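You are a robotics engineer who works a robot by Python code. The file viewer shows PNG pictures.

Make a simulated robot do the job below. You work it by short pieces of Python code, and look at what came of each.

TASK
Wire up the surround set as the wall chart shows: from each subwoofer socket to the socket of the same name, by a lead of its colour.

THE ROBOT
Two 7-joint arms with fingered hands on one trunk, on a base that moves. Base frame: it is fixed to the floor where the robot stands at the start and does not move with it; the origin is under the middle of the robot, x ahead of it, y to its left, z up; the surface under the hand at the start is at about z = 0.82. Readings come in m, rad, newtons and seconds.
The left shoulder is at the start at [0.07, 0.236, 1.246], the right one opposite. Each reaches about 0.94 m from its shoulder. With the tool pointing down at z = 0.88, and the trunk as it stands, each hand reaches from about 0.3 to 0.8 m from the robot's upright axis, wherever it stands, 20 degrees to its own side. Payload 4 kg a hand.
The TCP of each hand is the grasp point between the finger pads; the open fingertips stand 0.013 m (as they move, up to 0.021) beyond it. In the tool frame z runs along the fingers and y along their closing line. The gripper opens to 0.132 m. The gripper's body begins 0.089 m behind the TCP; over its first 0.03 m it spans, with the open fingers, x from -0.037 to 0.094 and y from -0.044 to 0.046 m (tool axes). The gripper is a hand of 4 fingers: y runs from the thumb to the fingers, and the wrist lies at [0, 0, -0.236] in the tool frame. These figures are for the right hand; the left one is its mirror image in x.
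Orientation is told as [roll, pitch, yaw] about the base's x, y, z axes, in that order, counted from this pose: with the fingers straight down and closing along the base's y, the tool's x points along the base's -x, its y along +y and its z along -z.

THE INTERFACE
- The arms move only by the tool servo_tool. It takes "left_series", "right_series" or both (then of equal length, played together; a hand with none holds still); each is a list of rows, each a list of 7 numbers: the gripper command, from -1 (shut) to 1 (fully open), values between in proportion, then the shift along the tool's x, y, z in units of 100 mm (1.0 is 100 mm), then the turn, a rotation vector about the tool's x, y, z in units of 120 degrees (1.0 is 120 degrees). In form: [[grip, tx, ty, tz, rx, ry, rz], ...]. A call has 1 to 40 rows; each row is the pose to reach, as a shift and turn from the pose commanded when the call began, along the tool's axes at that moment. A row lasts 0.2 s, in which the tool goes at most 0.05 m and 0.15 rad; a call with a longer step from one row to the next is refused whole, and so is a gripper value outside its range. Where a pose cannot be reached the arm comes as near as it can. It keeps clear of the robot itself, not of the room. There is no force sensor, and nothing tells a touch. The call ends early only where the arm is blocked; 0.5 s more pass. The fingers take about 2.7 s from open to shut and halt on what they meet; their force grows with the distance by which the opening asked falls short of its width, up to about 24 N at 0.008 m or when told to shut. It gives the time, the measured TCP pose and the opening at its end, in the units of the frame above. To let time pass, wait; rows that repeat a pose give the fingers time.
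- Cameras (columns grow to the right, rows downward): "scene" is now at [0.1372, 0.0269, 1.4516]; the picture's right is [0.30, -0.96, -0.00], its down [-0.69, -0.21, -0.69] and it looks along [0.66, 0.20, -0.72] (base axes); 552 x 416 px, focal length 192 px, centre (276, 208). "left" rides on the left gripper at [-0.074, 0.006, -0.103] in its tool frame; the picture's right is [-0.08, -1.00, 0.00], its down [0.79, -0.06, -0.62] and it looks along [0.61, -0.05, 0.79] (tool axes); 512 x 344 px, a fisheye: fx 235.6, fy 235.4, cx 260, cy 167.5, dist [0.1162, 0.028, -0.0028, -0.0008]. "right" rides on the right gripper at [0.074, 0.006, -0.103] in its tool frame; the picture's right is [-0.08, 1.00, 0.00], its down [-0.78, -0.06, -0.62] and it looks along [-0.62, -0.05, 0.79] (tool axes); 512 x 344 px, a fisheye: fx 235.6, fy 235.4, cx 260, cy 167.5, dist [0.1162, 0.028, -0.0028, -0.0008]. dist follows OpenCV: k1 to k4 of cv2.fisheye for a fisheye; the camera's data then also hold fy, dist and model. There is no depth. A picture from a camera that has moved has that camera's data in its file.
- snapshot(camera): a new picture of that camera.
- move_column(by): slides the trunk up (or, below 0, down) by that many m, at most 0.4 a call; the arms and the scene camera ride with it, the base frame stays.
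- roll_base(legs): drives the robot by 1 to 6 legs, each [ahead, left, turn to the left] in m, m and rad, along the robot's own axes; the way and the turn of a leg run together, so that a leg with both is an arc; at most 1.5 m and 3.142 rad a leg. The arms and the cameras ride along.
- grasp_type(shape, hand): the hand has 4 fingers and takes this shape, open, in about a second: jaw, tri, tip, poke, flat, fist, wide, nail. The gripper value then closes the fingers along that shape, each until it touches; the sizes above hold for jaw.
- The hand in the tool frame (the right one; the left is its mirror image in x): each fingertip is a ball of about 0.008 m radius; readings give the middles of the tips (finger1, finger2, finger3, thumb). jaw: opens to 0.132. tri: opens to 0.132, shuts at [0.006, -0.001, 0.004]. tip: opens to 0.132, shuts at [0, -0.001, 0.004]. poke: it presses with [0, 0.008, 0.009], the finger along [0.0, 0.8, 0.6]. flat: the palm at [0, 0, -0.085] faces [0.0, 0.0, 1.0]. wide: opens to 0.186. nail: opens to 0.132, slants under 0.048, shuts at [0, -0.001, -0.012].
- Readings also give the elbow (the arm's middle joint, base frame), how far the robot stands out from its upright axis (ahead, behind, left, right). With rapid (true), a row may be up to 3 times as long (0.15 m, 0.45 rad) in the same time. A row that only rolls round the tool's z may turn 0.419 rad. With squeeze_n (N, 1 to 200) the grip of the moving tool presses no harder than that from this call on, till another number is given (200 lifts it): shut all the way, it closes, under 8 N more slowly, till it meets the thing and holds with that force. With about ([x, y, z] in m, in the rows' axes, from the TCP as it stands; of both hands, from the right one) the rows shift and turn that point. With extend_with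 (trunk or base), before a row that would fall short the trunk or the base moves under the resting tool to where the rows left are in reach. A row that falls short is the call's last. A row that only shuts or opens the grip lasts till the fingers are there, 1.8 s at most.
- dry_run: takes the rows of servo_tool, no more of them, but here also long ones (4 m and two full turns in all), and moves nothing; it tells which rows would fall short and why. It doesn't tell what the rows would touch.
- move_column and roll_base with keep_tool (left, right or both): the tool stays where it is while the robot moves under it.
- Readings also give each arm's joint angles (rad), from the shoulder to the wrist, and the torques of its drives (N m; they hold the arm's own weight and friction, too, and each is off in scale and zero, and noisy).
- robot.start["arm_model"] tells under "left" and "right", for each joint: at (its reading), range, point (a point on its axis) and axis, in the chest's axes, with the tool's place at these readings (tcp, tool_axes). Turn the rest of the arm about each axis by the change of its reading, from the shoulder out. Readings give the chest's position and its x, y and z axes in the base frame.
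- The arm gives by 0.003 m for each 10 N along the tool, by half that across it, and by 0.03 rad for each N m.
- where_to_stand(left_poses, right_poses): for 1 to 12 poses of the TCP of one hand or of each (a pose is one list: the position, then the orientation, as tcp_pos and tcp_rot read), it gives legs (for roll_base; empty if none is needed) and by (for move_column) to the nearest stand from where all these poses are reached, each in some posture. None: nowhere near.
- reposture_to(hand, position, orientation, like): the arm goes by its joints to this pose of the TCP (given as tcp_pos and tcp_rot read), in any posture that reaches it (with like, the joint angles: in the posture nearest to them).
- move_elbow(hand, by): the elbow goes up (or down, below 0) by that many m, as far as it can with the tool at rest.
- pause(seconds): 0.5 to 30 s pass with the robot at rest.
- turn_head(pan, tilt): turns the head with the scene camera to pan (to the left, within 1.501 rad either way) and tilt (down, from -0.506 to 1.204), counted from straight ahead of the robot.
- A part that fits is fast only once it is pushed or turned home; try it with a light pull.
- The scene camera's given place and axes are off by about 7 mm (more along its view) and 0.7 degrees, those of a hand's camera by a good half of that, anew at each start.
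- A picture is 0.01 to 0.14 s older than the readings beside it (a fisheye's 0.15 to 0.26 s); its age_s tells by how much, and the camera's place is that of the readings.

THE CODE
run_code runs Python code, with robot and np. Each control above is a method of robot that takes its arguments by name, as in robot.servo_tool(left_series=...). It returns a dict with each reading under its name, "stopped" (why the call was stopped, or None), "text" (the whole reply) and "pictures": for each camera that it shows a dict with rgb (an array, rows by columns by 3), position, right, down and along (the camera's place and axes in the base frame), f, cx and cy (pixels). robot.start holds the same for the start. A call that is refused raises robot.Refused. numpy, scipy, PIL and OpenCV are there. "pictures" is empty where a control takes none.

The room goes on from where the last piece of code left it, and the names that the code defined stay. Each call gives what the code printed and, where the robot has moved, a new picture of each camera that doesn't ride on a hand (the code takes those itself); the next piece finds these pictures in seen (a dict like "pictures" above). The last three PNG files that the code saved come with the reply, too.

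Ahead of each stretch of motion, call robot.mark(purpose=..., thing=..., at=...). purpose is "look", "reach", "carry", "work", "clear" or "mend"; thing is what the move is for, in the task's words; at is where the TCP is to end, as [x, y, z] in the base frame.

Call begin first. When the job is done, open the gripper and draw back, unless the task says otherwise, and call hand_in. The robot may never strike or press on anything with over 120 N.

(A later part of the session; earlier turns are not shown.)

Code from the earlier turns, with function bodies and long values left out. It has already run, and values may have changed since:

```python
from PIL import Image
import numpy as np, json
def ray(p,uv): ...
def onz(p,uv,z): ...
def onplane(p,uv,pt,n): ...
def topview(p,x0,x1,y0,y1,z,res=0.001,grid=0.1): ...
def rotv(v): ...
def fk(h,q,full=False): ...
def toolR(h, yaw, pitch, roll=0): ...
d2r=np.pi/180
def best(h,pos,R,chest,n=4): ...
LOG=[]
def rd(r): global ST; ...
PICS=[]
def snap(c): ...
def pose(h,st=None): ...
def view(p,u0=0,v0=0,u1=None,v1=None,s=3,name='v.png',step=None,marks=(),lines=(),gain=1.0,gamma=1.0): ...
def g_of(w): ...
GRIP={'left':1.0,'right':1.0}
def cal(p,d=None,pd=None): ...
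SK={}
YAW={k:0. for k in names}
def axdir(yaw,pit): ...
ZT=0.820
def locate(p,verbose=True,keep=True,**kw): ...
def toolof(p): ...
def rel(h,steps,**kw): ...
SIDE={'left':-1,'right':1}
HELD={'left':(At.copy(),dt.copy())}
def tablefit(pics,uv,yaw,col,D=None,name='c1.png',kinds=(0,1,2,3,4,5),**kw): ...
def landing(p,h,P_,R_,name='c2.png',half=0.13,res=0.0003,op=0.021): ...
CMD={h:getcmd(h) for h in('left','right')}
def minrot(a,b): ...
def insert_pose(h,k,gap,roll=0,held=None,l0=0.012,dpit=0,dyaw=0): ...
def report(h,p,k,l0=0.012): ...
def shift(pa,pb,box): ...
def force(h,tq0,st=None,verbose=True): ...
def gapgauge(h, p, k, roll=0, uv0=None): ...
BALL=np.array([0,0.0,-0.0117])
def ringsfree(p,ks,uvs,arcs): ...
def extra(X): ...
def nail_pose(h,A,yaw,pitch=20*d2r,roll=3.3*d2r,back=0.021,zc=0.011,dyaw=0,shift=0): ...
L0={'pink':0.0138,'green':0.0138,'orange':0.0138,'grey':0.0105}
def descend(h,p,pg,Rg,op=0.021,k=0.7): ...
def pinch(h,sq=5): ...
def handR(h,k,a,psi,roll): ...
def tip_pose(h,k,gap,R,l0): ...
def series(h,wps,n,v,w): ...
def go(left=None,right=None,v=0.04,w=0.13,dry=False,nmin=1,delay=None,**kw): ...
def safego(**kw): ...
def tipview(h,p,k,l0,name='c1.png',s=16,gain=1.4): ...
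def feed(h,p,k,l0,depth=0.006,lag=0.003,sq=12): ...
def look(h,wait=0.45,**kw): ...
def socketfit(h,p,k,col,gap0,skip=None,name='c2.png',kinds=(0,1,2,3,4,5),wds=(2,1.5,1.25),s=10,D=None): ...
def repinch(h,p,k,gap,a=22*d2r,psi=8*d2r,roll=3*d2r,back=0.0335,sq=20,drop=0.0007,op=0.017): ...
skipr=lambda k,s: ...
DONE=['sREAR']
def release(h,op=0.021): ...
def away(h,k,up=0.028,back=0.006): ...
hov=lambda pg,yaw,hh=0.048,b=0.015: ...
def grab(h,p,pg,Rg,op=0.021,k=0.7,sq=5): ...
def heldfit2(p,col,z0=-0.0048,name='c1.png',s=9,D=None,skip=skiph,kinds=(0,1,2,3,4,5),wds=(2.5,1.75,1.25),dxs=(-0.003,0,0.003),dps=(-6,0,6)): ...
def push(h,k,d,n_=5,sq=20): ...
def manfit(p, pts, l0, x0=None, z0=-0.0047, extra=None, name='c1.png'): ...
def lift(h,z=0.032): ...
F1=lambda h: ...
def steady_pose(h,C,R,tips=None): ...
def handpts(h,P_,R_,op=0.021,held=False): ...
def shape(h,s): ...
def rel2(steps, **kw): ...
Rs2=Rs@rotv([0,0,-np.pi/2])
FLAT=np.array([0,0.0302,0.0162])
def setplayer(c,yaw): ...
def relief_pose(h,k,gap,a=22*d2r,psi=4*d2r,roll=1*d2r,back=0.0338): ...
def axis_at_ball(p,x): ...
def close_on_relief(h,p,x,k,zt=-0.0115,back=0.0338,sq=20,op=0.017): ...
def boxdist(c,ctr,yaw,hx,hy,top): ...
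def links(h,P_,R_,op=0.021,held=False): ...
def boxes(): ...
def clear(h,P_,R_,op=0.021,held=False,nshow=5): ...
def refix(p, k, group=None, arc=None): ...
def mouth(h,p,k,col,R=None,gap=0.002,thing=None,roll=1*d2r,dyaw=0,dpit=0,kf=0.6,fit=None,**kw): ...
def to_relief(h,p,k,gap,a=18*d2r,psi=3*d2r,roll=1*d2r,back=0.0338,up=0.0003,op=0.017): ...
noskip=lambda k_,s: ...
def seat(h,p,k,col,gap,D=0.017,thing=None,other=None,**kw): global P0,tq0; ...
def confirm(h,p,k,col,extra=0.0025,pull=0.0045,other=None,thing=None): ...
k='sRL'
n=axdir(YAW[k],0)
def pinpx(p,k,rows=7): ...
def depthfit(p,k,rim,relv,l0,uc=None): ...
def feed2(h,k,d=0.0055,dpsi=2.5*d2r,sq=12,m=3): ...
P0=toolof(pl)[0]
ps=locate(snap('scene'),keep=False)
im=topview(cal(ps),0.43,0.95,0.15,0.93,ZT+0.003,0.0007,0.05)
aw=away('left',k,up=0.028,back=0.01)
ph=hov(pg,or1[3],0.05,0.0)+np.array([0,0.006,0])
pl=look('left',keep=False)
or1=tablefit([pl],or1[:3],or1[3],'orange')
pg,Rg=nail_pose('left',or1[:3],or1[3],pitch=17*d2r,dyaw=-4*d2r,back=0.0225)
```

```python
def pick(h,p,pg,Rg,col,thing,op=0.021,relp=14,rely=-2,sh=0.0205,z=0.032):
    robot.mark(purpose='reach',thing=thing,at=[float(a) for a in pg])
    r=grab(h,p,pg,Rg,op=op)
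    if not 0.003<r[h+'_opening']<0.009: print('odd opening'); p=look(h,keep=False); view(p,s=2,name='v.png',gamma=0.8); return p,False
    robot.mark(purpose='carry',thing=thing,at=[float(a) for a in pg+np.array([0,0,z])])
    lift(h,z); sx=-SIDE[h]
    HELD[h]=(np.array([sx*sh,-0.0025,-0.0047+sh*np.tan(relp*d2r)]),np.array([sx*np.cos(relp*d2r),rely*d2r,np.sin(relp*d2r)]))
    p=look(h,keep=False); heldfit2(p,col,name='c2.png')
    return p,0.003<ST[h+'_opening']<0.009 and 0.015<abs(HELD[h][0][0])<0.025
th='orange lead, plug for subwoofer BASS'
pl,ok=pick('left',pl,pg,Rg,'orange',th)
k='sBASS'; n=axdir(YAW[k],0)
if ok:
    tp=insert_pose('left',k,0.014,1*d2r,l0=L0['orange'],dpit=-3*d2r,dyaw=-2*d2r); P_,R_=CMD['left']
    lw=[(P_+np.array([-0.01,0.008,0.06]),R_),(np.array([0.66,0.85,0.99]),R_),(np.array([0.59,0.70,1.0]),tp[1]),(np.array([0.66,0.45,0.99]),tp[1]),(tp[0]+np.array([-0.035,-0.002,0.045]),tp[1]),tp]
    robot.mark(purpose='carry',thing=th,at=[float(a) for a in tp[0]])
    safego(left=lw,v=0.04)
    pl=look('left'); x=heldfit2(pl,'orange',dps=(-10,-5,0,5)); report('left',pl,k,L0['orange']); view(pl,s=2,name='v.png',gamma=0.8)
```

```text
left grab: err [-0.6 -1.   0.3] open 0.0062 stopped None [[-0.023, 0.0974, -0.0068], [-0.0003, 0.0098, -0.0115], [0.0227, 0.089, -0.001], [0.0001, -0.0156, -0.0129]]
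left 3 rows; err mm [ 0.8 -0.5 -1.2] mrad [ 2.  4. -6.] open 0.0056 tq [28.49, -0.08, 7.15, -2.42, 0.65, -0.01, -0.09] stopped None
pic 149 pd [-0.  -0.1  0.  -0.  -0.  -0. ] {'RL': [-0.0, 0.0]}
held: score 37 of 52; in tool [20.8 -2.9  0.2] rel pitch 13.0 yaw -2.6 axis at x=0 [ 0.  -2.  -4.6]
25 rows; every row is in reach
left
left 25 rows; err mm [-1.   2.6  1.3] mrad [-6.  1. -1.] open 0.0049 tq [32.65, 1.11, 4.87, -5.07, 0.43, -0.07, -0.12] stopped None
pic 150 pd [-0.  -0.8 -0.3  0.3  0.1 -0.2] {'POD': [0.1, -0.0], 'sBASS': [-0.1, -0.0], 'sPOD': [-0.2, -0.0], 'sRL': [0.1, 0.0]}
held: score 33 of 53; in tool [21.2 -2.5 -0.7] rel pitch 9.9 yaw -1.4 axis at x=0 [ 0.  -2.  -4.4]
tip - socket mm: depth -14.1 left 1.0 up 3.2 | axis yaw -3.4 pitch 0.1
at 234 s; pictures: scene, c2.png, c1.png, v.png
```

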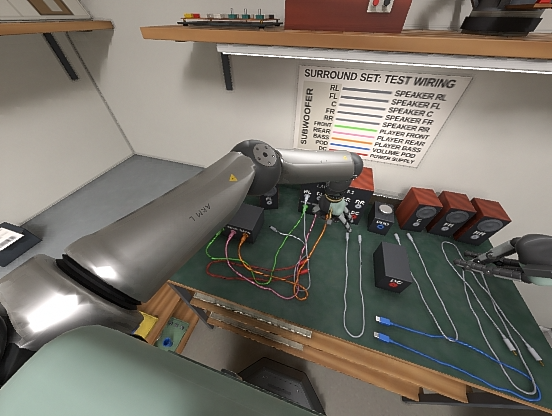

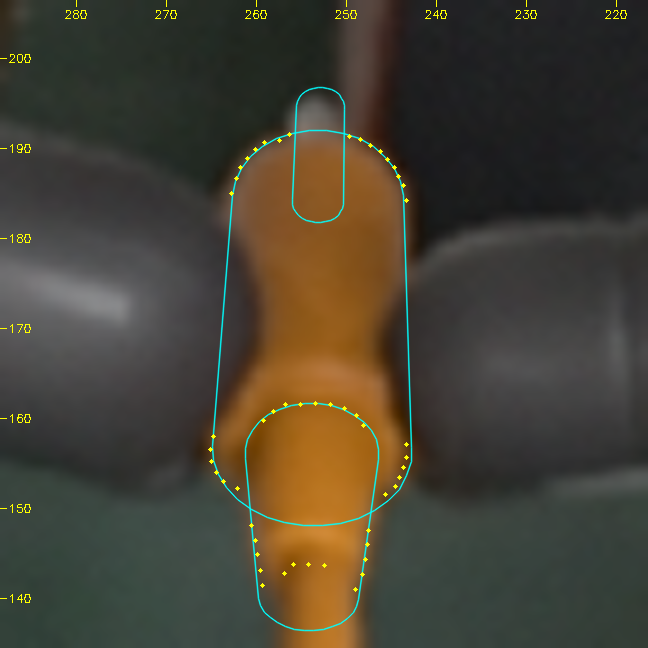

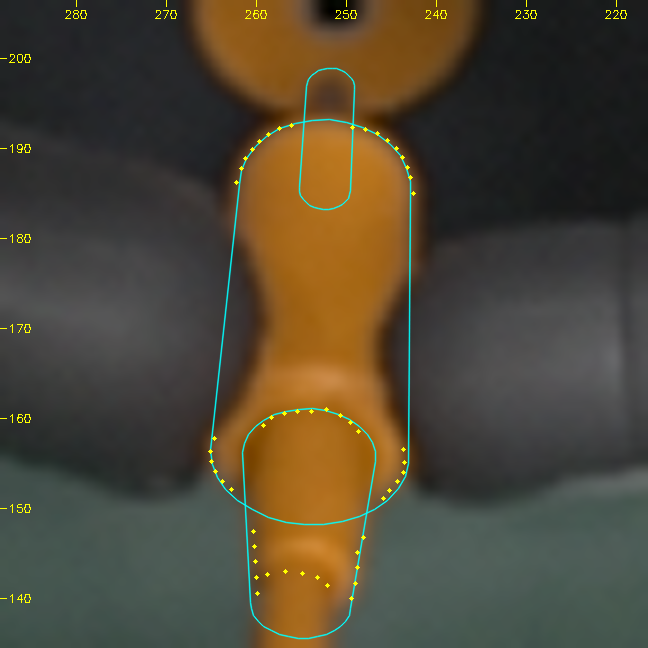

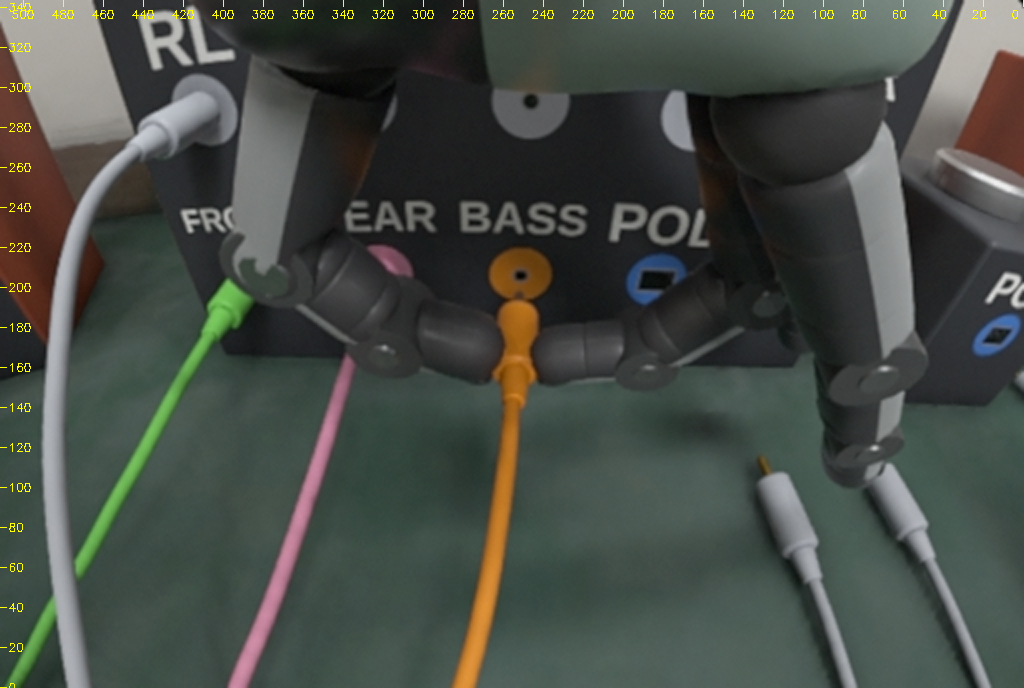

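```python
pl=mouth('left',pl,k,'orange',gap=0.0018,thing=th,roll=1*d2r,dyaw=-2*d2r,dpit=-0.3*d2r,kf=0.5)
e=report('left',pl,k,L0['orange'])
if np.hypot(e[1],e[2])<1.6 and -4<e[0]<0.5:
    tq0=ST['left_joint torques']
    robot.mark(purpose='work',thing='orange lead, plug into subwoofer BASS',at=[float(a) for a in CMD['left'][0]+n*0.009])
    feed('left',pl,k,L0['orange'],depth=0.006); force('left',tq0)
    pl=look('left',keep=False); x=socketfit('left',pl,k,'orange',0.0065,name='v.png'); clear('left',*toolof(pl),0.0055,True)
```

```text
clear sBASS: f3 5 body-25,-30,-105 5 f3D 6
3 rows; every row is in reach
left
left 3 rows; err mm [-0.1  0.2  0.8] mrad [-2.  1. -3.] open 0.0049 tq [32.15, 1.1, 3.95, -4.94, 0.5, -0.17, -0.07] stopped None
pic 151 pd [-0.6 -0.3 -0.3 -0.3  0.4  0. ] {'sBASS': [-0.2, -0.1], 'sRL': [0.1, -0.1]}
held: score 33 of 53; in tool [20.9 -2.5 -0.4] rel pitch 10.9 yaw -1.2 axis at x=0 [ 0.  -2.  -4.4]
tip - socket mm: depth -2.6 left -0.4 up -1.1 | axis yaw -2.2 pitch -1.3
[0.83600838 0.36041101 0.85929925] [0.83531706 0.36107993 0.85952392]
tip - socket mm: depth -2.6 left -0.4 up -1.1 | axis yaw -2.2 pitch -1.3
left 6 rows; err mm [-0.3 -1.  -0.4] mrad [-2.  3. -1.] open 0.004 tq [33.04, 0.28, 2.5, -8.46, 1.27, -0.58, -0.1] stopped None
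force on world N [ 3.  -1.1  2.5] res [-1.85 -0.92 -1.51 -2.01  0.03  0.13 -0.03]
pic 152 pd [-0.7  0.  -0.1  0.   0.3  0.2] {'sBASS': [-0.1, -0.1], 'sRL': [0.1, 0.0]}
fit A [0.8679 0.3621 0.8628] yaw 1.4 pit 3.0 {} n 50 med 0.24 out 1 sd [0.5  0.09 0.32] [0.2 0.5]
  score 27 gap 4.5 mm; in tool [21.2 -3.7 -0.5]
clear sBASS: f3 1 body-25,-30,-105 1 f3D 2
at 237 s; pictures: scene, c1.png, c2.png, v.png
```

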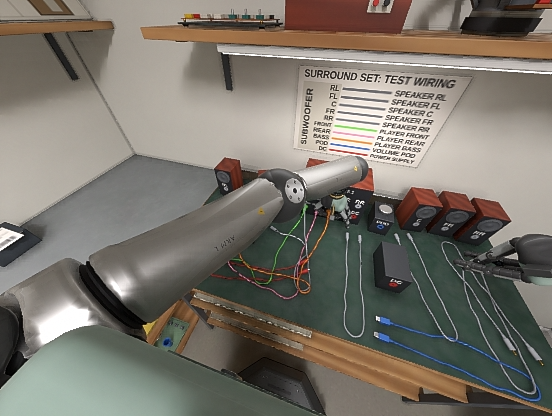

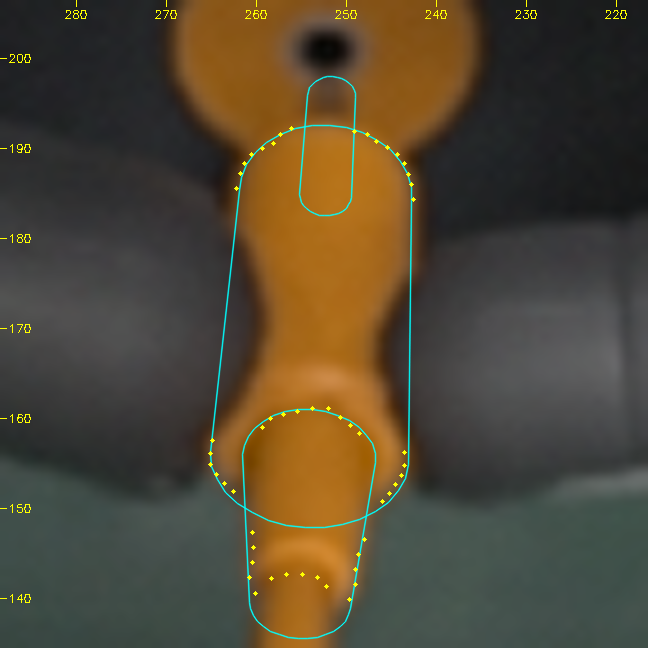

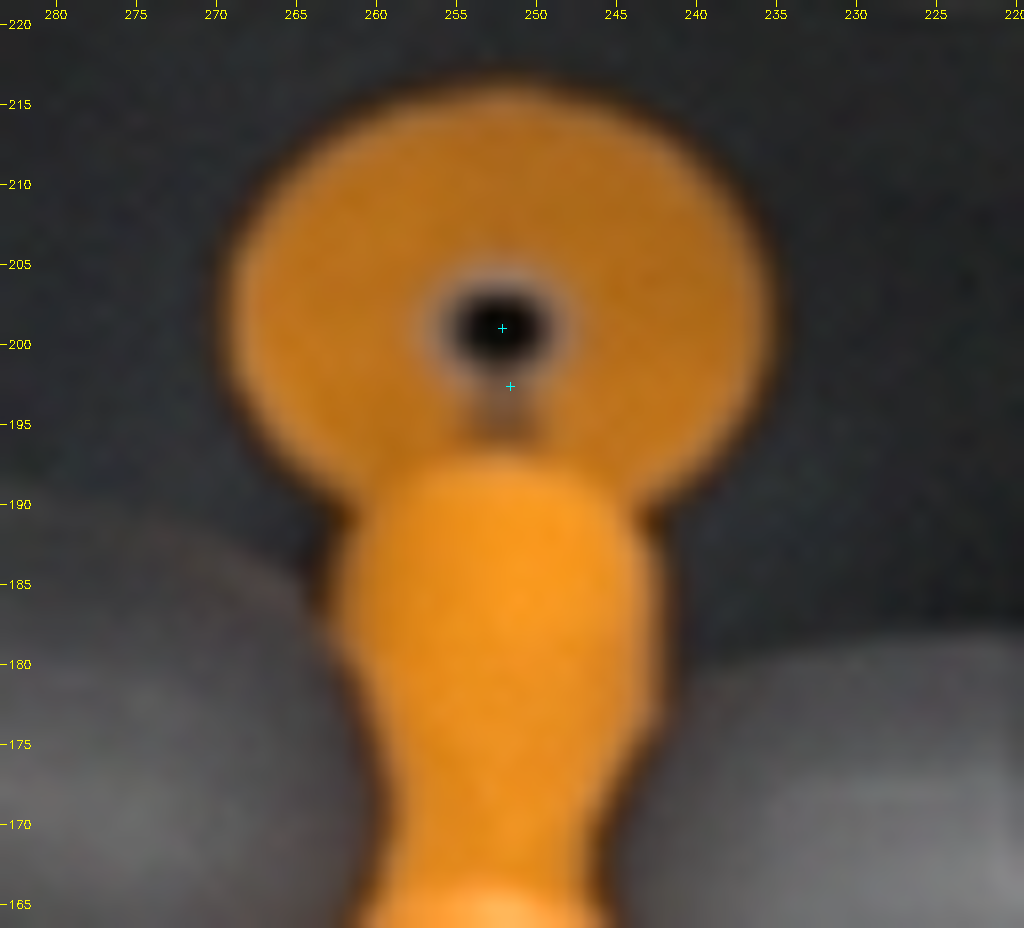

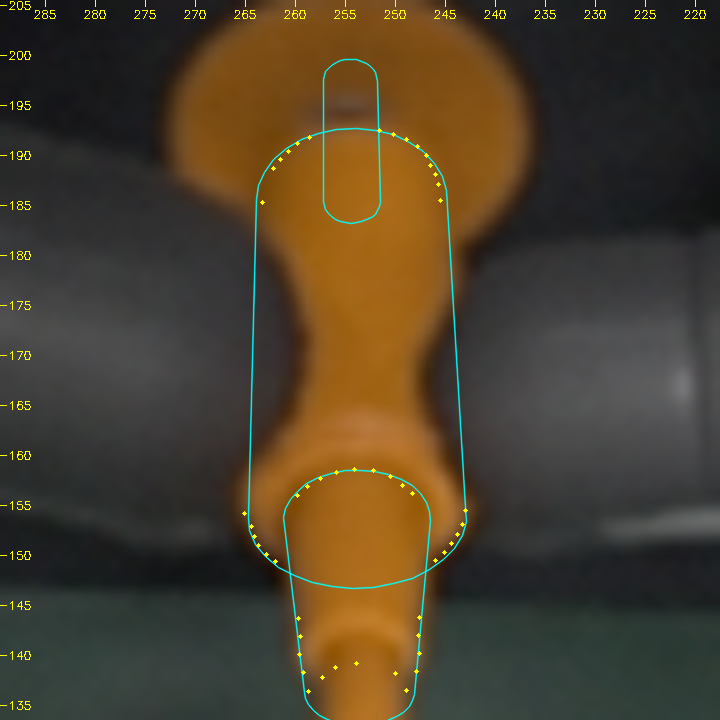

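```python
def seat(h,p,k,col,gap,D=0.017,thing=None,other=None,zt=-0.0118,**kw):
    global tq0,P0
    n=axdir(YAW[k],0)
    robot.mark(purpose='work',thing=thing,at=[float(a) for a in SK[k]-n*0.03])
    to_relief(h,p,k,gap,**kw)
    p=look(h,keep=False); x=socketfit(h,p,k,col,gap,skip=noskip,name='v.png')
    ax,bk=axis_at_ball(p,x)
    if abs(ax[2]+0.0117)>0.005 or abs(bk-0.0338)>0.005: print('unexpected'); return p,False
    close_on_relief(h,p,x,k,zt=zt,back=0.033); tq0=ST[h+'_joint torques']
    p=look(h,keep=False); x=socketfit(h,p,k,col,gap,skip=skipr,name='c1.png'); P0,R_=toolof(p); ax,bk=axis_at_ball(p,x)
    if abs(ax[2]+0.0117)>0.003: print('off centre'); return p,False
    e=SK[k]-(P0+R_@BALL); e=e-(e@n)*n; e=np.clip(e,-0.003,0.003)*0.8+np.array([0,0,0.0007]); print('back to axis',(e*1000).round(1))
    st={h:[(-1,n*D*f+e*min(1,f*1.5)) for f in(0.18,0.36,0.54,0.72,0.88,1)]}
    if other: st[other[0]]=[(GRIP[other[0]],np.array(other[1])*f) for f in(0.15,0.3,0.5,0.7,0.85,1)]
    rel2(st,squeeze_n=20); F=force(h,tq0)
    p=look(h,keep=False); x=socketfit(h,p,k,col,0.000,skip=skipr); axis_at_ball(p,x); P_,R_=toolof(p); bf=(SK[k]-P_-R_@BALL)@n
    print('travel',((P_-P0)*1000).round(1),'ball from face %.1f'%(bf*1000)); return p,(F@n>15 and bf<0.0332 and (SK[k]-x[:3])@n<0.001)
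pl,ok=seat('left',pl,k,'orange',0.0052,D=0.017,thing='orange lead, press plug home in subwoofer BASS',a=15*d2r,psi=5*d2r,roll=0.5*d2r)
if ok: pl=confirm('left',pl,k,'orange',extra=0,thing='orange lead, light pull on the plug in subwoofer BASS')
print(ok)
```

```text
left 4 rows; err mm [-0.4 -0.1 -0.8] mrad [-1. -0. -4.] open 0.0168 tq [32.76, 0.9, 5.67, -3.48, 0.57, -0.16, -0.1] stopped None
pic 153 pd [-0.6  2.   0.1  0.2 -0.   1.1] {'sBASS': [0.0, -0.0], 'sRL': [0.2, -0.0]}
fit A [0.8651 0.362  0.8642] yaw 0.6 pit 2.0 {} n 78 med 0.16 out 0 sd [0.49 0.06 0.24] [0.1 0.3]
  score 58 gap 7.3 mm; in tool [31.9 -0.6 -2.3]
axis at ball plane [ 0.   2.6 -9.7] ball behind shoulder 33.1
axis at ball plane [ 0.   2.6 -9.7] ball behind shoulder 33.1
shift [ 0.1 -2.6 -2. ]
left 2 rows; err mm [ 0.4 -0.8  0.2] mrad [-1.  2. -4.] open 0.0002 tq [32.01, 0.29, 5.06, -3.63, 0.87, -0.15, -0.14] stopped None
pic 154 pd [-0.7  0.3  0.3 -0.2 -0.2  0.6] {'sBASS': [-0.2, 0.0], 'sRL': [0.3, -0.0]}
fit A [0.8663 0.3621 0.8642] yaw 0.5 pit -0.5 {} n 48 med 0.14 out 0 sd [0.7  0.06 0.32] [0.3 0.4]
  score 37 gap 6.1 mm; in tool [32.8 -4.3 -4.5]
axis at ball plane [  0.   -1.1 -13.7] ball behind shoulder 33.8
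back to axis [-0.   1.2  2. ]
left 6 rows; err mm [-10.6  -0.5  -2. ] open 0.0004 stopped None
force on world N [17.3 -2.5  8.4] res [-0.43 -0.58 -0.9  -2.3   0.02  0.19  0.  ]
pic 155 pd [ 0.1 -0.7  0.1 -0.4 -0.1 -0.4] {'sBASS': [-0.2, 0.1], 'sRL': [0.0, -0.1]}
fit A [0.8734 0.362  0.8639] yaw 1.5 pit -0.7 {} n 47 med 0.1 out 0 sd [0.63 0.05 0.3 ] [0.2 0.3]
  score 40 gap -1.0 mm; in tool [31.9 -4.7 -4.3]
axis at ball plane [  0.   -0.9 -13.1] ball behind shoulder 33.0
travel [ 7.8 -0.6  0.4] ball from face 32.0
left 3 rows; err mm [ 4.3  0.3 -0. ] open 0.0002 stopped None
force on world N [-10.7   1.3   1. ] res [ 0.    0.21  0.6   1.7  -0.02 -0.16  0.01]
pic 156 pd [-0.3 -0.1 -0.3  0.   0.3 -0. ] {'sBASS': [-0.0, -0.1], 'sRL': [0.0, 0.0]}
fit A [0.8732 0.3623 0.8639] yaw -0.9 pit -2.0 {} n 48 med 0.11 out 0 sd [0.68 0.06 0.32] [0.2 0.3]
  score 39 gap -0.8 mm; in tool [34.5 -3.5 -2.1]
axis at ball plane [  0.   -1.  -12.8] ball behind shoulder 36.0
True
at 243 s; pictures: scene, v.png, c1.png, c2.png
```

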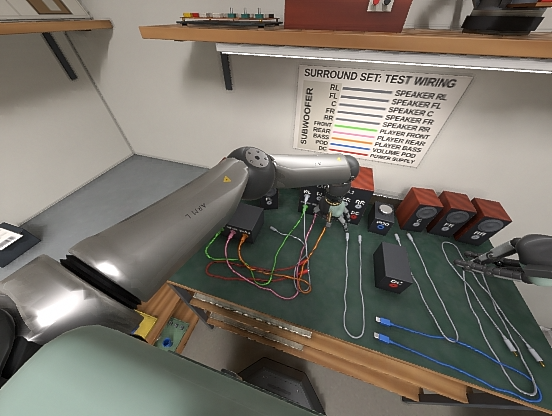

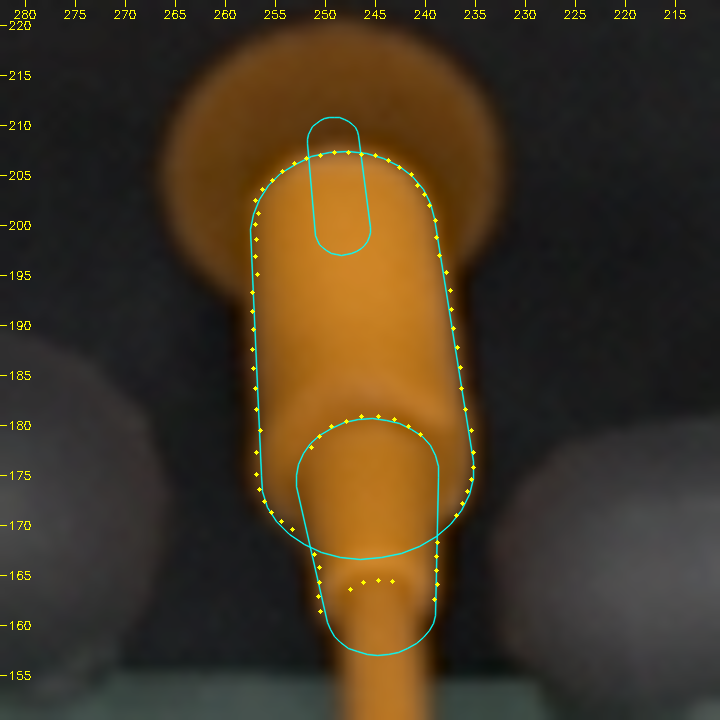

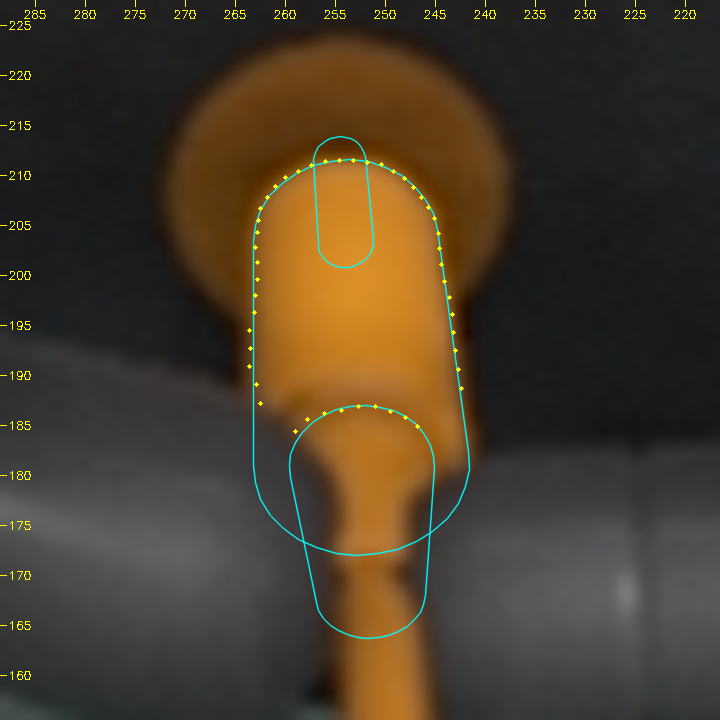

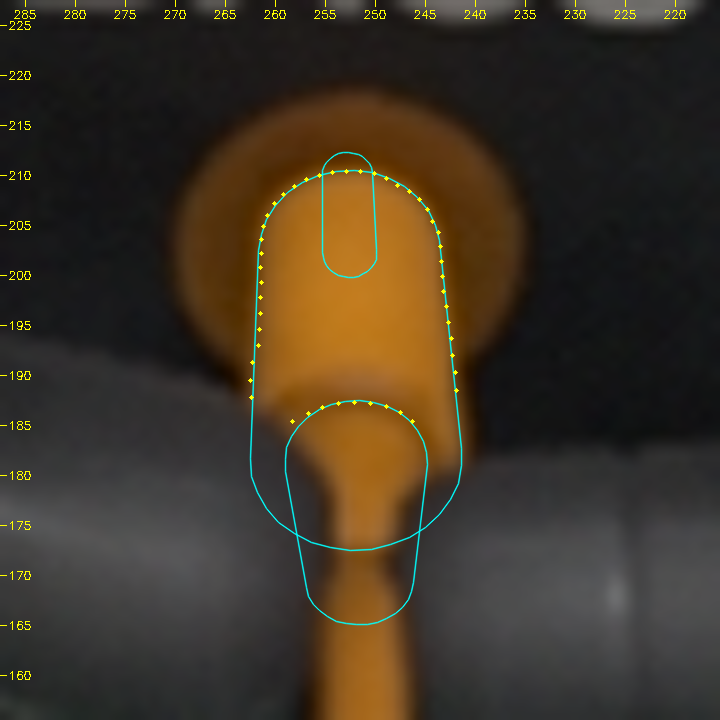

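```python
DONE.append('sBASS')
print({k_:v for k_,v in ST.items() if 'stand' in k_ or 'robot' in k_ or 'chest' in k_})
p=PICS[106]; q=cal(p)
print('RL bottom front-right',onz(q,(187,75),ZT).round(3),'back-right',onz(q,(133,96),ZT).round(3),'front-left',onz(q,(220,105),ZT).round(3))
for nm,uv in(('top FR',(181,193)),('top BR',(123.5,199.5)),('top FL',(219,196)),('top BL',(163,204))):
    print(nm,onplane(q,uv,np.array([0.9,0.8005,0.9]),np.array([0,1.,0])).round(3) if 'R' in nm[4:] else onplane(q,uv,np.array([0.9,0.8805,0.9]),np.array([0,1.,0])).round(3))
print('rail foot',onz(q,(129,112),ZT).round(3),onz(q,(65,85),ZT).round(3))
view(p,40,50,260,230,4,'c1.png',gamma=0.7)
ps=locate(snap('scene'),keep=False); view(ps,s=2,name='v.png')
def steadyR(h,tilt,az):
    # tool leaning by tilt toward azimuth az (where the wrist lies); fingers on the lower side
    up=np.array([np.sin(tilt)*np.cos(az),np.sin(tilt)*np.sin(az),np.cos(tilt)]); z=-up
    y=np.array([np.cos(tilt)*np.cos(az),np.cos(tilt)*np.sin(az),-np.sin(tilt)]); return np.stack([np.cross(y,z),y,z],1)
print(np.abs(steadyR('right',38*d2r,250*d2r)-Rs2).max())
def bestat(h,P,R,base,cz=1.246):
    B=rotv([0,0,base[2]]); off=np.array(ST['chest position'])[:2]-np.array(ST['robot x, y, heading'][:2]); c=np.array([base[0],base[1],cz])+B@np.array([off[0],off[1],0])
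    b=best(h,B.T@(P-c),B.T@R,np.zeros(3)); pts=fk(h,b[2],True)[2]
    return ('FAIL' if b[0] else 'ok'),round(-b[1],2),b[2].round(2),(B@pts[3]+c).round(2)
for base in((0.136,0.56,0),(0.136,0.6,0),(0.136,0.58,10*d2r),(0.136,0.6,15*d2r)):
    R=handR('left','RL',8*d2r,0,2*d2r); print(base,'L',bestat('left',SK['RL']-np.array([0.024,0,0.005]),R,base))
    for tl,az in((50,250),(55,245),(60,240),(60,250)):
        R=steadyR('right',tl*d2r,az*d2r); print('   R',tl,az,bestat('right',np.array([0.92,0.83,0.978])-R@FLAT,R,base))
```

```text
{'robot x, y, heading': [0.1407, 0.4011, 0.003], 'stands out': [0.729, 0.288, 0.298, 0.655], 'chest position': [0.1434, 0.3965, 1.2397], 'chest axes': [[1.0, 0.0021, -0.005], [-0.0021, 1.0, 0.0022], [0.005, -0.0022, 1.0]]}
RL bottom front-right [0.877 0.805 0.82 ] back-right [0.976 0.801 0.82 ] front-left [0.883 0.892 0.82 ]
top FR [0.871 0.8   0.969]
top BR [0.969 0.8   0.969]
top FL [0.876 0.88  0.963]
top BL [0.981 0.88  0.967]
rail foot [1.022 0.83  0.82 ] [1.03  0.725 0.82 ]
pic 157 no rings
4.440892098500626e-16
(0.136, 0.56, 0) L ('ok', np.float64(0.33), array([ 1.57,  0.42, -1.96,  0.83, -1.14,  0.23,  0.49]), array([0.53, 0.91, 1.24]))
   R 50 250 ('FAIL', np.float64(0.0), array([ 1.54, -0.4 , -2.37,  0.26, -0.05,  0.69, -1.12]), array([0.52, 0.47, 1.22]))
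   R 55 245 ('FAIL', np.float64(0.0), array([ 1.51, -0.4 , -2.28,  0.26, -0.08,  0.6 , -1.16]), array([0.51, 0.48, 1.21]))
   R 60 240 ('FAIL', np.float64(0.07), array([ 1.49, -0.33, -2.01,  0.37, -0.2 ,  0.41, -1.39]), array([0.52, 0.46, 1.21]))
   R 60 250 ('FAIL', np.float64(0.04), array([ 1.46, -0.36, -2.16,  0.24, -0.04,  0.64, -1.31]), array([0.52, 0.47, 1.2 ]))
(0.136, 0.6, 0) L ('ok', np.float64(0.33), array([ 1.58,  0.37, -1.96,  0.86, -1.14,  0.21,  0.57]), array([0.54, 0.93, 1.24]))
   R 50 250 ('FAIL', np.float64(0.05), array([ 1.54, -0.36, -2.34,  0.25, -0.07,  0.75, -1.17]), array([0.52, 0.5 , 1.21]))
   R 55 245 ('FAIL', np.float64(0.11), array([ 1.54, -0.3 , -2.12,  0.36, -0.2 ,  0.59, -1.35]), array([0.53, 0.49, 1.22]))
   R 60 240 ('ok', np.float64(0.24), array([ 1.48, -0.16, -1.75,  0.59, -0.36,  0.29, -1.64]), array([0.54, 0.44, 1.21]))
   R 60 250 ('FAIL', np.float64(0.13), array([ 1.48, -0.27, -2.08,  0.31, -0.1 ,  0.67, -1.42]), array([0.53, 0.48, 1.2 ]))
(0.136, 0.58, 0.17453292519943295) L ('ok', np.float64(0.4), array([ 1.11, -0.  , -0.12,  0.48, -0.95, -1.38, -0.71]), array([0.49, 0.87, 1.12]))
   R 50 250 ('ok', np.float64(0.31), array([ 1.58, -0.09, -1.94,  0.47, -0.46,  0.56, -1.59]), array([0.57, 0.47, 1.24]))
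   R 55 245 ('ok', np.float64(0.46), array([ 1.51,  0.06, -1.68,  0.72, -0.5 ,  0.27, -1.7 ]), array([0.59, 0.43, 1.22]))
   R 60 240 ('ok', np.float64(0.56), array([ 1.46,  0.15, -1.64,  0.91, -0.4 ,  0.08, -1.66]), array([0.59, 0.39, 1.21]))
   R 60 250 ('ok', np.float64(0.49), array([ 1.48,  0.09, -1.69,  0.71, -0.4 ,  0.38, -1.75]), array([0.59, 0.41, 1.21]))
(0.136, 0.6, 0.2617993877991494) L ('ok', np.float64(0.25), array([ 1.14, -0.15, -0.14,  0.42, -0.63, -1.39, -0.99]), array([0.47, 0.87, 1.13]))
   R 50 250 ('ok', np.float64(0.6), array([ 1.55,  0.2 , -1.68,  0.78, -0.63,  0.33, -1.76]), array([0.61, 0.44, 1.24]))
   R 55 245 ('ok', np.float64(0.71), array([ 1.5 ,  0.31, -1.63,  0.98, -0.52,  0.16, -1.69]), array([0.61, 0.4 , 1.22]))
   R 60 240 ('ok', np.float64(0.78), array([ 1.45,  0.38, -1.62,  1.13, -0.4 ,  0.  , -1.64]), array([0.61, 0.38, 1.21]))
   R 60 250 ('ok', np.float64(0.74), array([ 1.47,  0.34, -1.64,  0.97, -0.41,  0.27, -1.75]), array([0.61, 0.39, 1.21]))
at 243 s; pictures: c1.png, v.png
```

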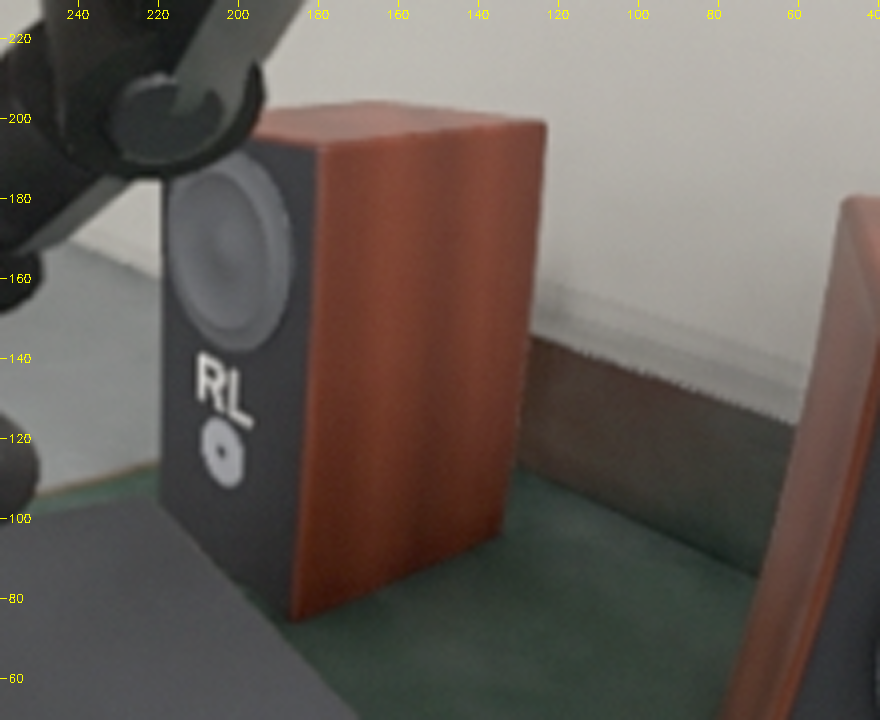

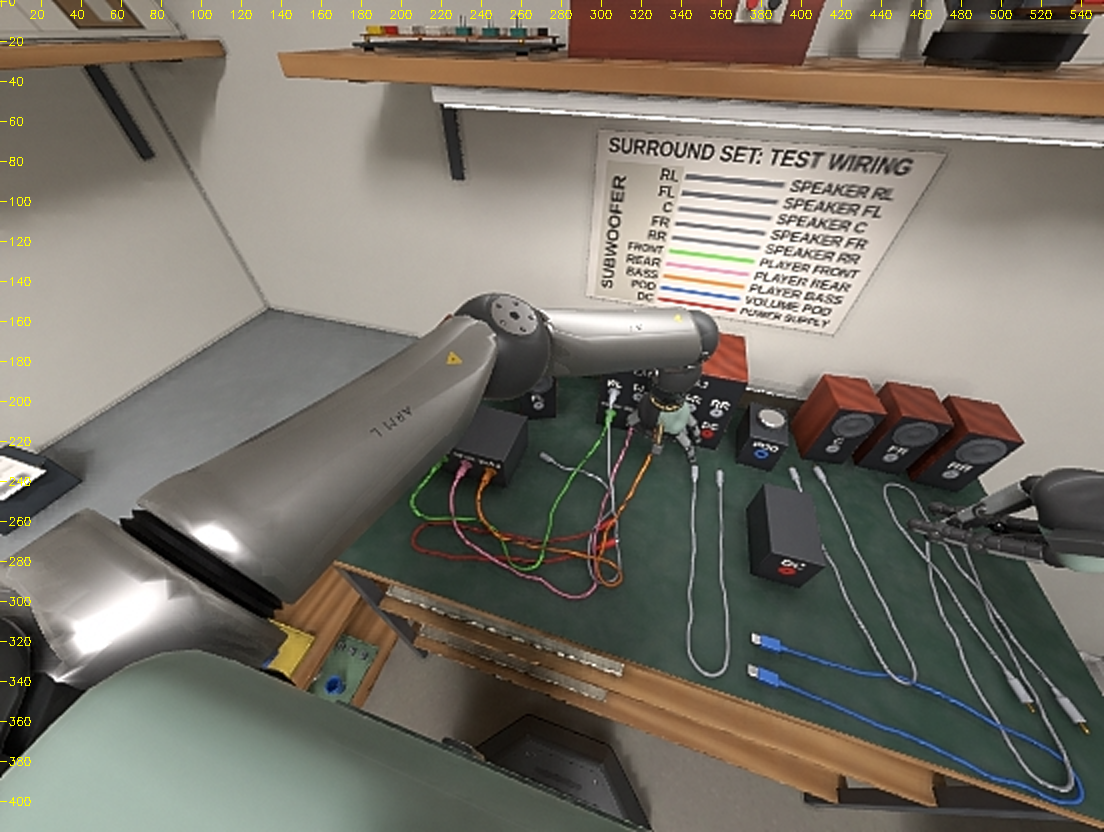

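```python
S=np.array([l['stands out'] for l in LOG if 'stands out' in l]); print(S.min(0),robot.start['stands out'])
print([(p['id'],p['st']['robot x, y, heading'],np.round(p['along'],2).tolist()) for p in PICS if p['cam']=='scene'][:30])
print(robot.start['text'][:1500])
```

```text
[0.546 0.288 0.298 0.297] [0.602, 0.288, 0.5, 0.372]
[(0, [-0.0002, 0.0028, 0.0], [0.66, 0.2, -0.72]), (3, [0.0985, 0.0017, -0.003], [0.66, 0.21, -0.72]), (9, [0.0982, 0.0017, -0.001], [0.66, 0.21, -0.72]), (31, [0.0983, 0.0017, -0.001], [0.66, 0.21, -0.72]), (32, [0.0983, 0.0017, -0.001], [0.66, 0.21, -0.72]), (35, [0.1363, 0.4022, 0.004], [0.66, 0.21, -0.72]), (61, [0.1363, 0.4021, 0.004], [0.66, 0.21, -0.72]), (76, [0.1363, 0.4022, 0.004], [0.66, 0.21, -0.72]), (80, [0.1363, 0.4021, 0.004], [0.66, 0.21, -0.72]), (90, [0.1362, 0.4022, 0.004], [0.66, 0.21, -0.72]), (136, [0.1365, 0.4021, 0.004], [0.66, 0.21, -0.72]), (147, [0.1371, 0.3998, 0.002], [0.66, 0.21, -0.72]), (157, [0.1407, 0.4011, 0.003], [0.66, 0.21, -0.72])]
time: 0.0
left_tcp_pos: [0.5019, 0.3855, 1.2105]
left_tcp_rot: [-0.002, 0.002, 0.0]
left_opening: 0.1316
left_shape: jaw
left_fingertips: [[-0.0226, 0.0743, 0.0055], [-0.0001, 0.0742, 0.0052], [0.0234, 0.0737, 0.0046], [0.0005, -0.0759, 0.0046]]
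left_joint angles: [-0.34, 2.555, 0.405, 1.628, -1.332, 0.888, -2.581]
left_joint torques: [19.57, 6.29, 5.38, -7.65, 0.13, -0.04, -0.11]
left_elbow: [0.197, 0.4184, 1.5166]
right_tcp_pos: [0.5484, -0.1153, 1.214]
right_tcp_rot: [-0.001, 0.001, 0.0]
right_opening: 0.1318
right_shape: jaw
right_fingertips: [[0.0235, 0.0745, 0.0051], [0.0003, 0.074, 0.0053], [-0.0224, 0.0741, 0.0039], [0.0004, -0.0752, 0.004]]
right_joint angles: [2.445, 0.241, -2.121, 1.426, -1.461, 0.866, 0.991]
right_joint torques: [18.08, -0.27, 6.99, -4.56, -0.23, 0.38, 0.23]
right_elbow: [0.3037, -0.2906, 1.4943]
trunk travel left (down, up): [-0.725, 0.215]
robot x, y, heading: [-0.0002, 0.0028, 0.0]
stands out: [0.602, 0.288, 0.5, 0.372]
chest position: [0.0044, 0.0008, 1.2454]
chest axes: [[1.0, 0.0, -0.0034], [0.0, 1.0, -0.0009], [0.0034, 0.0009, 1.0]]
head pan, tilt: [0.3, 0.803]
at 243 s; pictures: none, as the robot has not moved
```

```python
view(PICS[0],s=2,name='c1.png',gamma=0.8); view(PICS[76],s=2,name='c2.png',gamma=0.8)
view(ps,200,280,380,416,5,name='v.png',gamma=0.55)
```

```text
at 243 s; pictures: c1.png, c2.png, v.png
```

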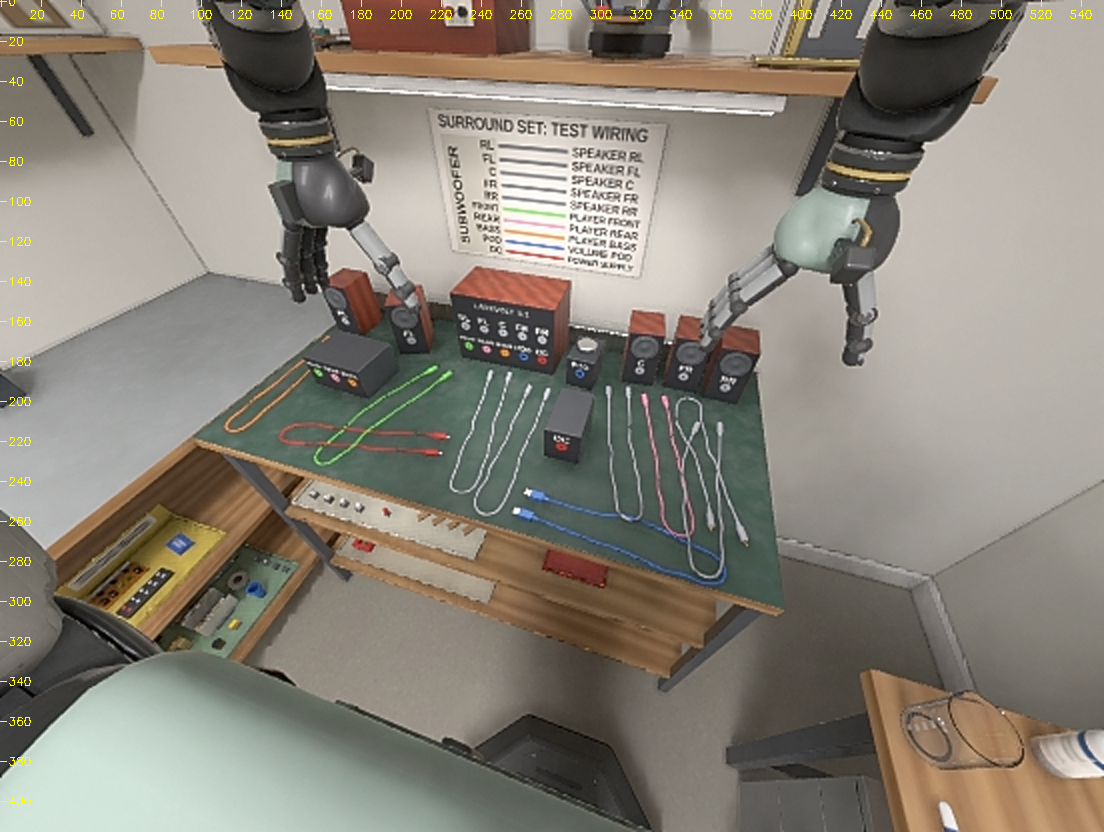

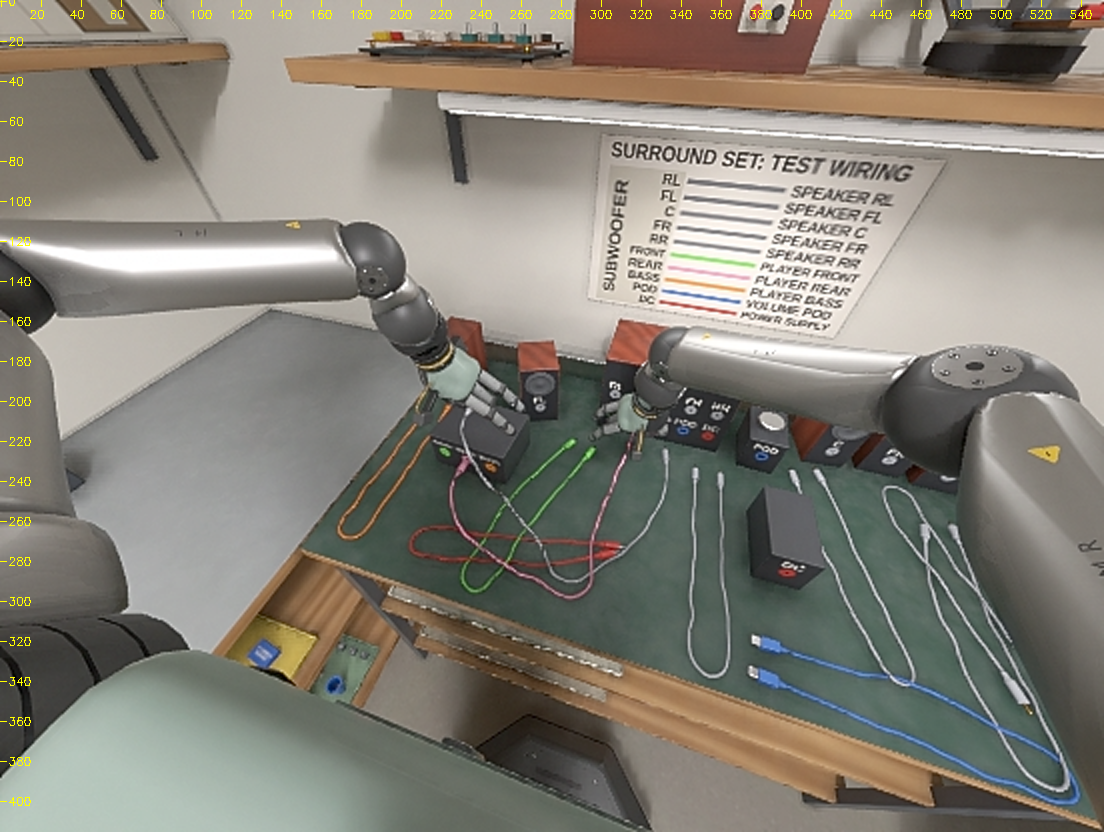

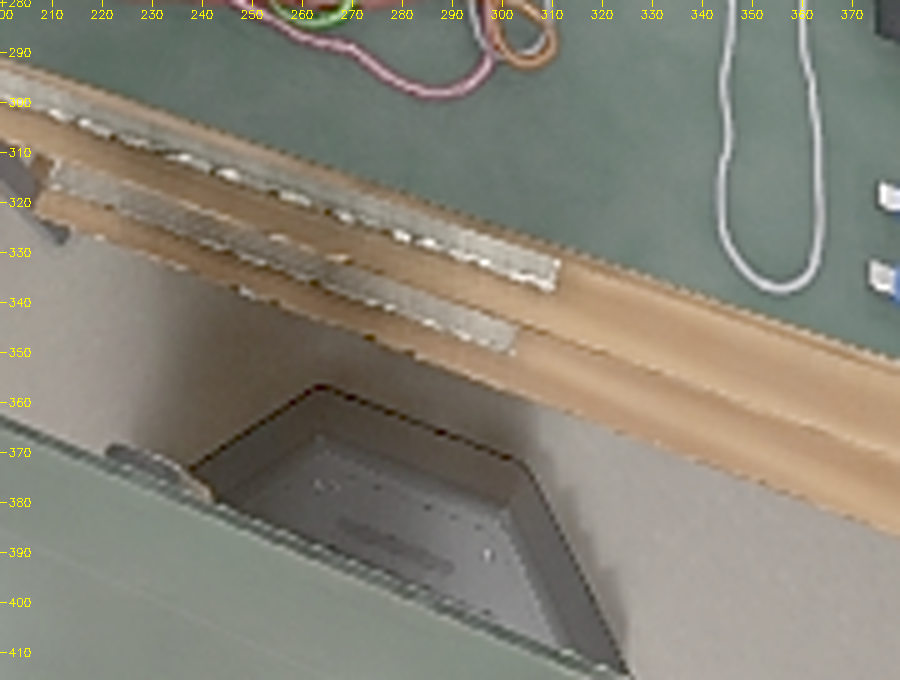

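```python
qa,qb=cal(PICS[0]),cal(PICS[76])
view(PICS[0],60,215,200,345,6,'c1.png',gamma=0.7); view(PICS[76],100,265,230,365,6,'c2.png',gamma=0.7)
def lineyz(a,b):
    A=[];B=[]
    for q,uv in((qa,a),(qb,b)):
        d=ray(q,uv); A.append([d[2],-d[1]]); B.append(d[2]*q['position'][1]-d[1]*q['position'][2])
    return np.linalg.solve(A,B).round(3)
print('low shelf edge y,z',lineyz((121,330),(178,354)),' mid shelf',lineyz((85,324),(152,342)),' top',lineyz((60,252),(130,300)))
q=cal(ps)
for z in(0.1,0.2,0.3): print(z,[(onz(q,uv,z)[:2]-np.array([0.1407,0.4011])).round(3).tolist() for uv in((238,374),(264,357),(304,372),(325,414))])
```

```text
low shelf edge y,z [0.98  0.095]  mid shelf [1.069 0.262]  top [0.938 0.782]
0.1 [[0.159, 0.218], [0.267, 0.11], [0.269, -0.116], [0.147, -0.242]]
0.2 [[0.157, 0.203], [0.257, 0.103], [0.259, -0.106], [0.146, -0.223]]
0.3 [[0.156, 0.188], [0.248, 0.096], [0.25, -0.096], [0.146, -0.204]]
at 243 s; pictures: c1.png, c2.png
```

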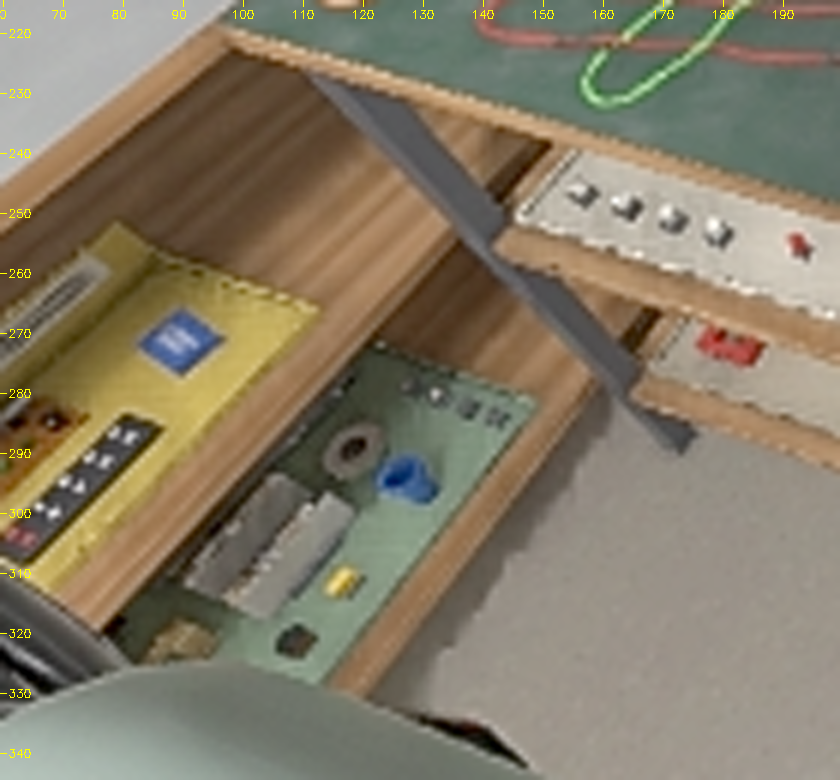

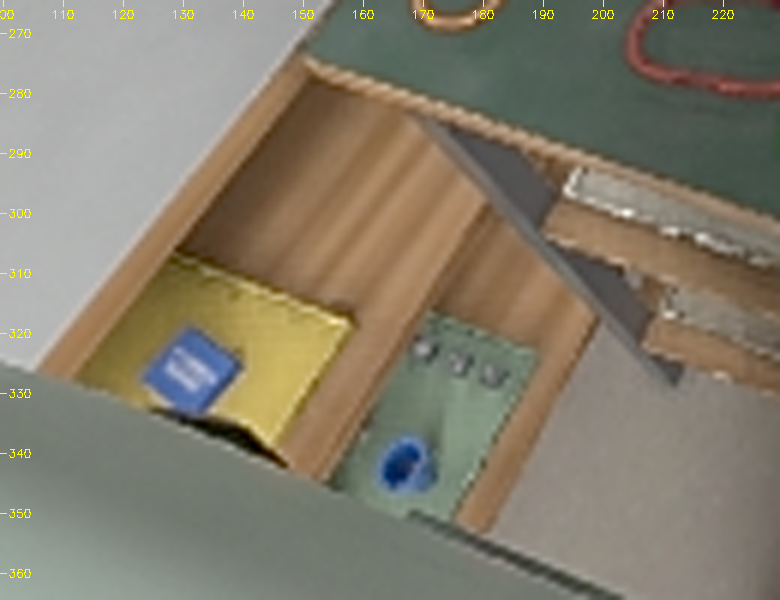

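```python
def letgo(h,k,op=0.020,thing=None):
    n=axdir(YAW[k],0); robot.mark(purpose='clear',thing=thing,at=[float(a) for a in away(h,k)[0]])
    u=np.clip((pose(h)[0]-CMD[h][0])@n,-0.002,0.004)*n
    rel(h,[(g_of(op),u)]*2)
    return away(h,k,up=0.028,back=0.01)
im=topview(cal(ps),0.45,0.88,0.30,0.70,ZT+0.005,0.0005,0.05); Image.fromarray(np.clip(255*(im/255.)**0.75,0,255).astype(np.uint8)).save('c1.png')
g1a=np.array([0.752,0.578,ZT+0.006,62*d2r,0])
pg,Rg=nail_pose('left',g1a[:3],g1a[3],pitch=17*d2r,dyaw=-3*d2r,back=0.0215); ph=hov(pg,g1a[3],0.065,0.015)
clear('left',ph,Rg); clear('left',pg,Rg); base=(0.1407,0.4011,0.003); print(bestat('left',pg,Rg,base))
for tl,az in((50,250),(55,245),(55,240)):
    R=steadyR('right',tl*d2r,az*d2r); print('   R',tl,az,bestat('right',np.array([0.925,0.828,0.96])-R@FLAT,R,(0.138,0.59,8*d2r)))
aw=away('left',k,up=0.028,back=0.01)
Rm=toolR('left',20*d2r,17*d2r,SIDE['left']*3*d2r)
lw=[aw,(np.array([0.765,0.375,0.96]),aw[1]),(np.array([0.725,0.50,0.965]),Rm),(ph+np.array([0,0,0.03]),Rg),(ph,Rg)]
r=go(left=lw,dry=True)
```

```text
clear 
clear pREAR: thP 24 thDP6 27 thDP3 27
('ok', np.float64(0.17), array([ 0.45,  0.12, -0.46,  1.58,  0.04, -1.84, -0.18]), array([0.39, 0.66, 0.95]))
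   R 50 250 ('FAIL', np.float64(0.25), array([ 1.55, -0.15, -2.08,  0.39, -0.33,  0.64, -1.48]), array([0.56, 0.49, 1.22]))
   R 55 245 ('ok', np.float64(0.4), array([ 1.49, -0.01, -1.72,  0.63, -0.47,  0.33, -1.71]), array([0.58, 0.44, 1.21]))
   R 55 240 ('ok', np.float64(0.43), array([ 1.48,  0.03, -1.67,  0.73, -0.48,  0.17, -1.67]), array([0.58, 0.43, 1.21]))
15 rows; every row is in reach
left
at 243 s; pictures: scene, c1.png
```

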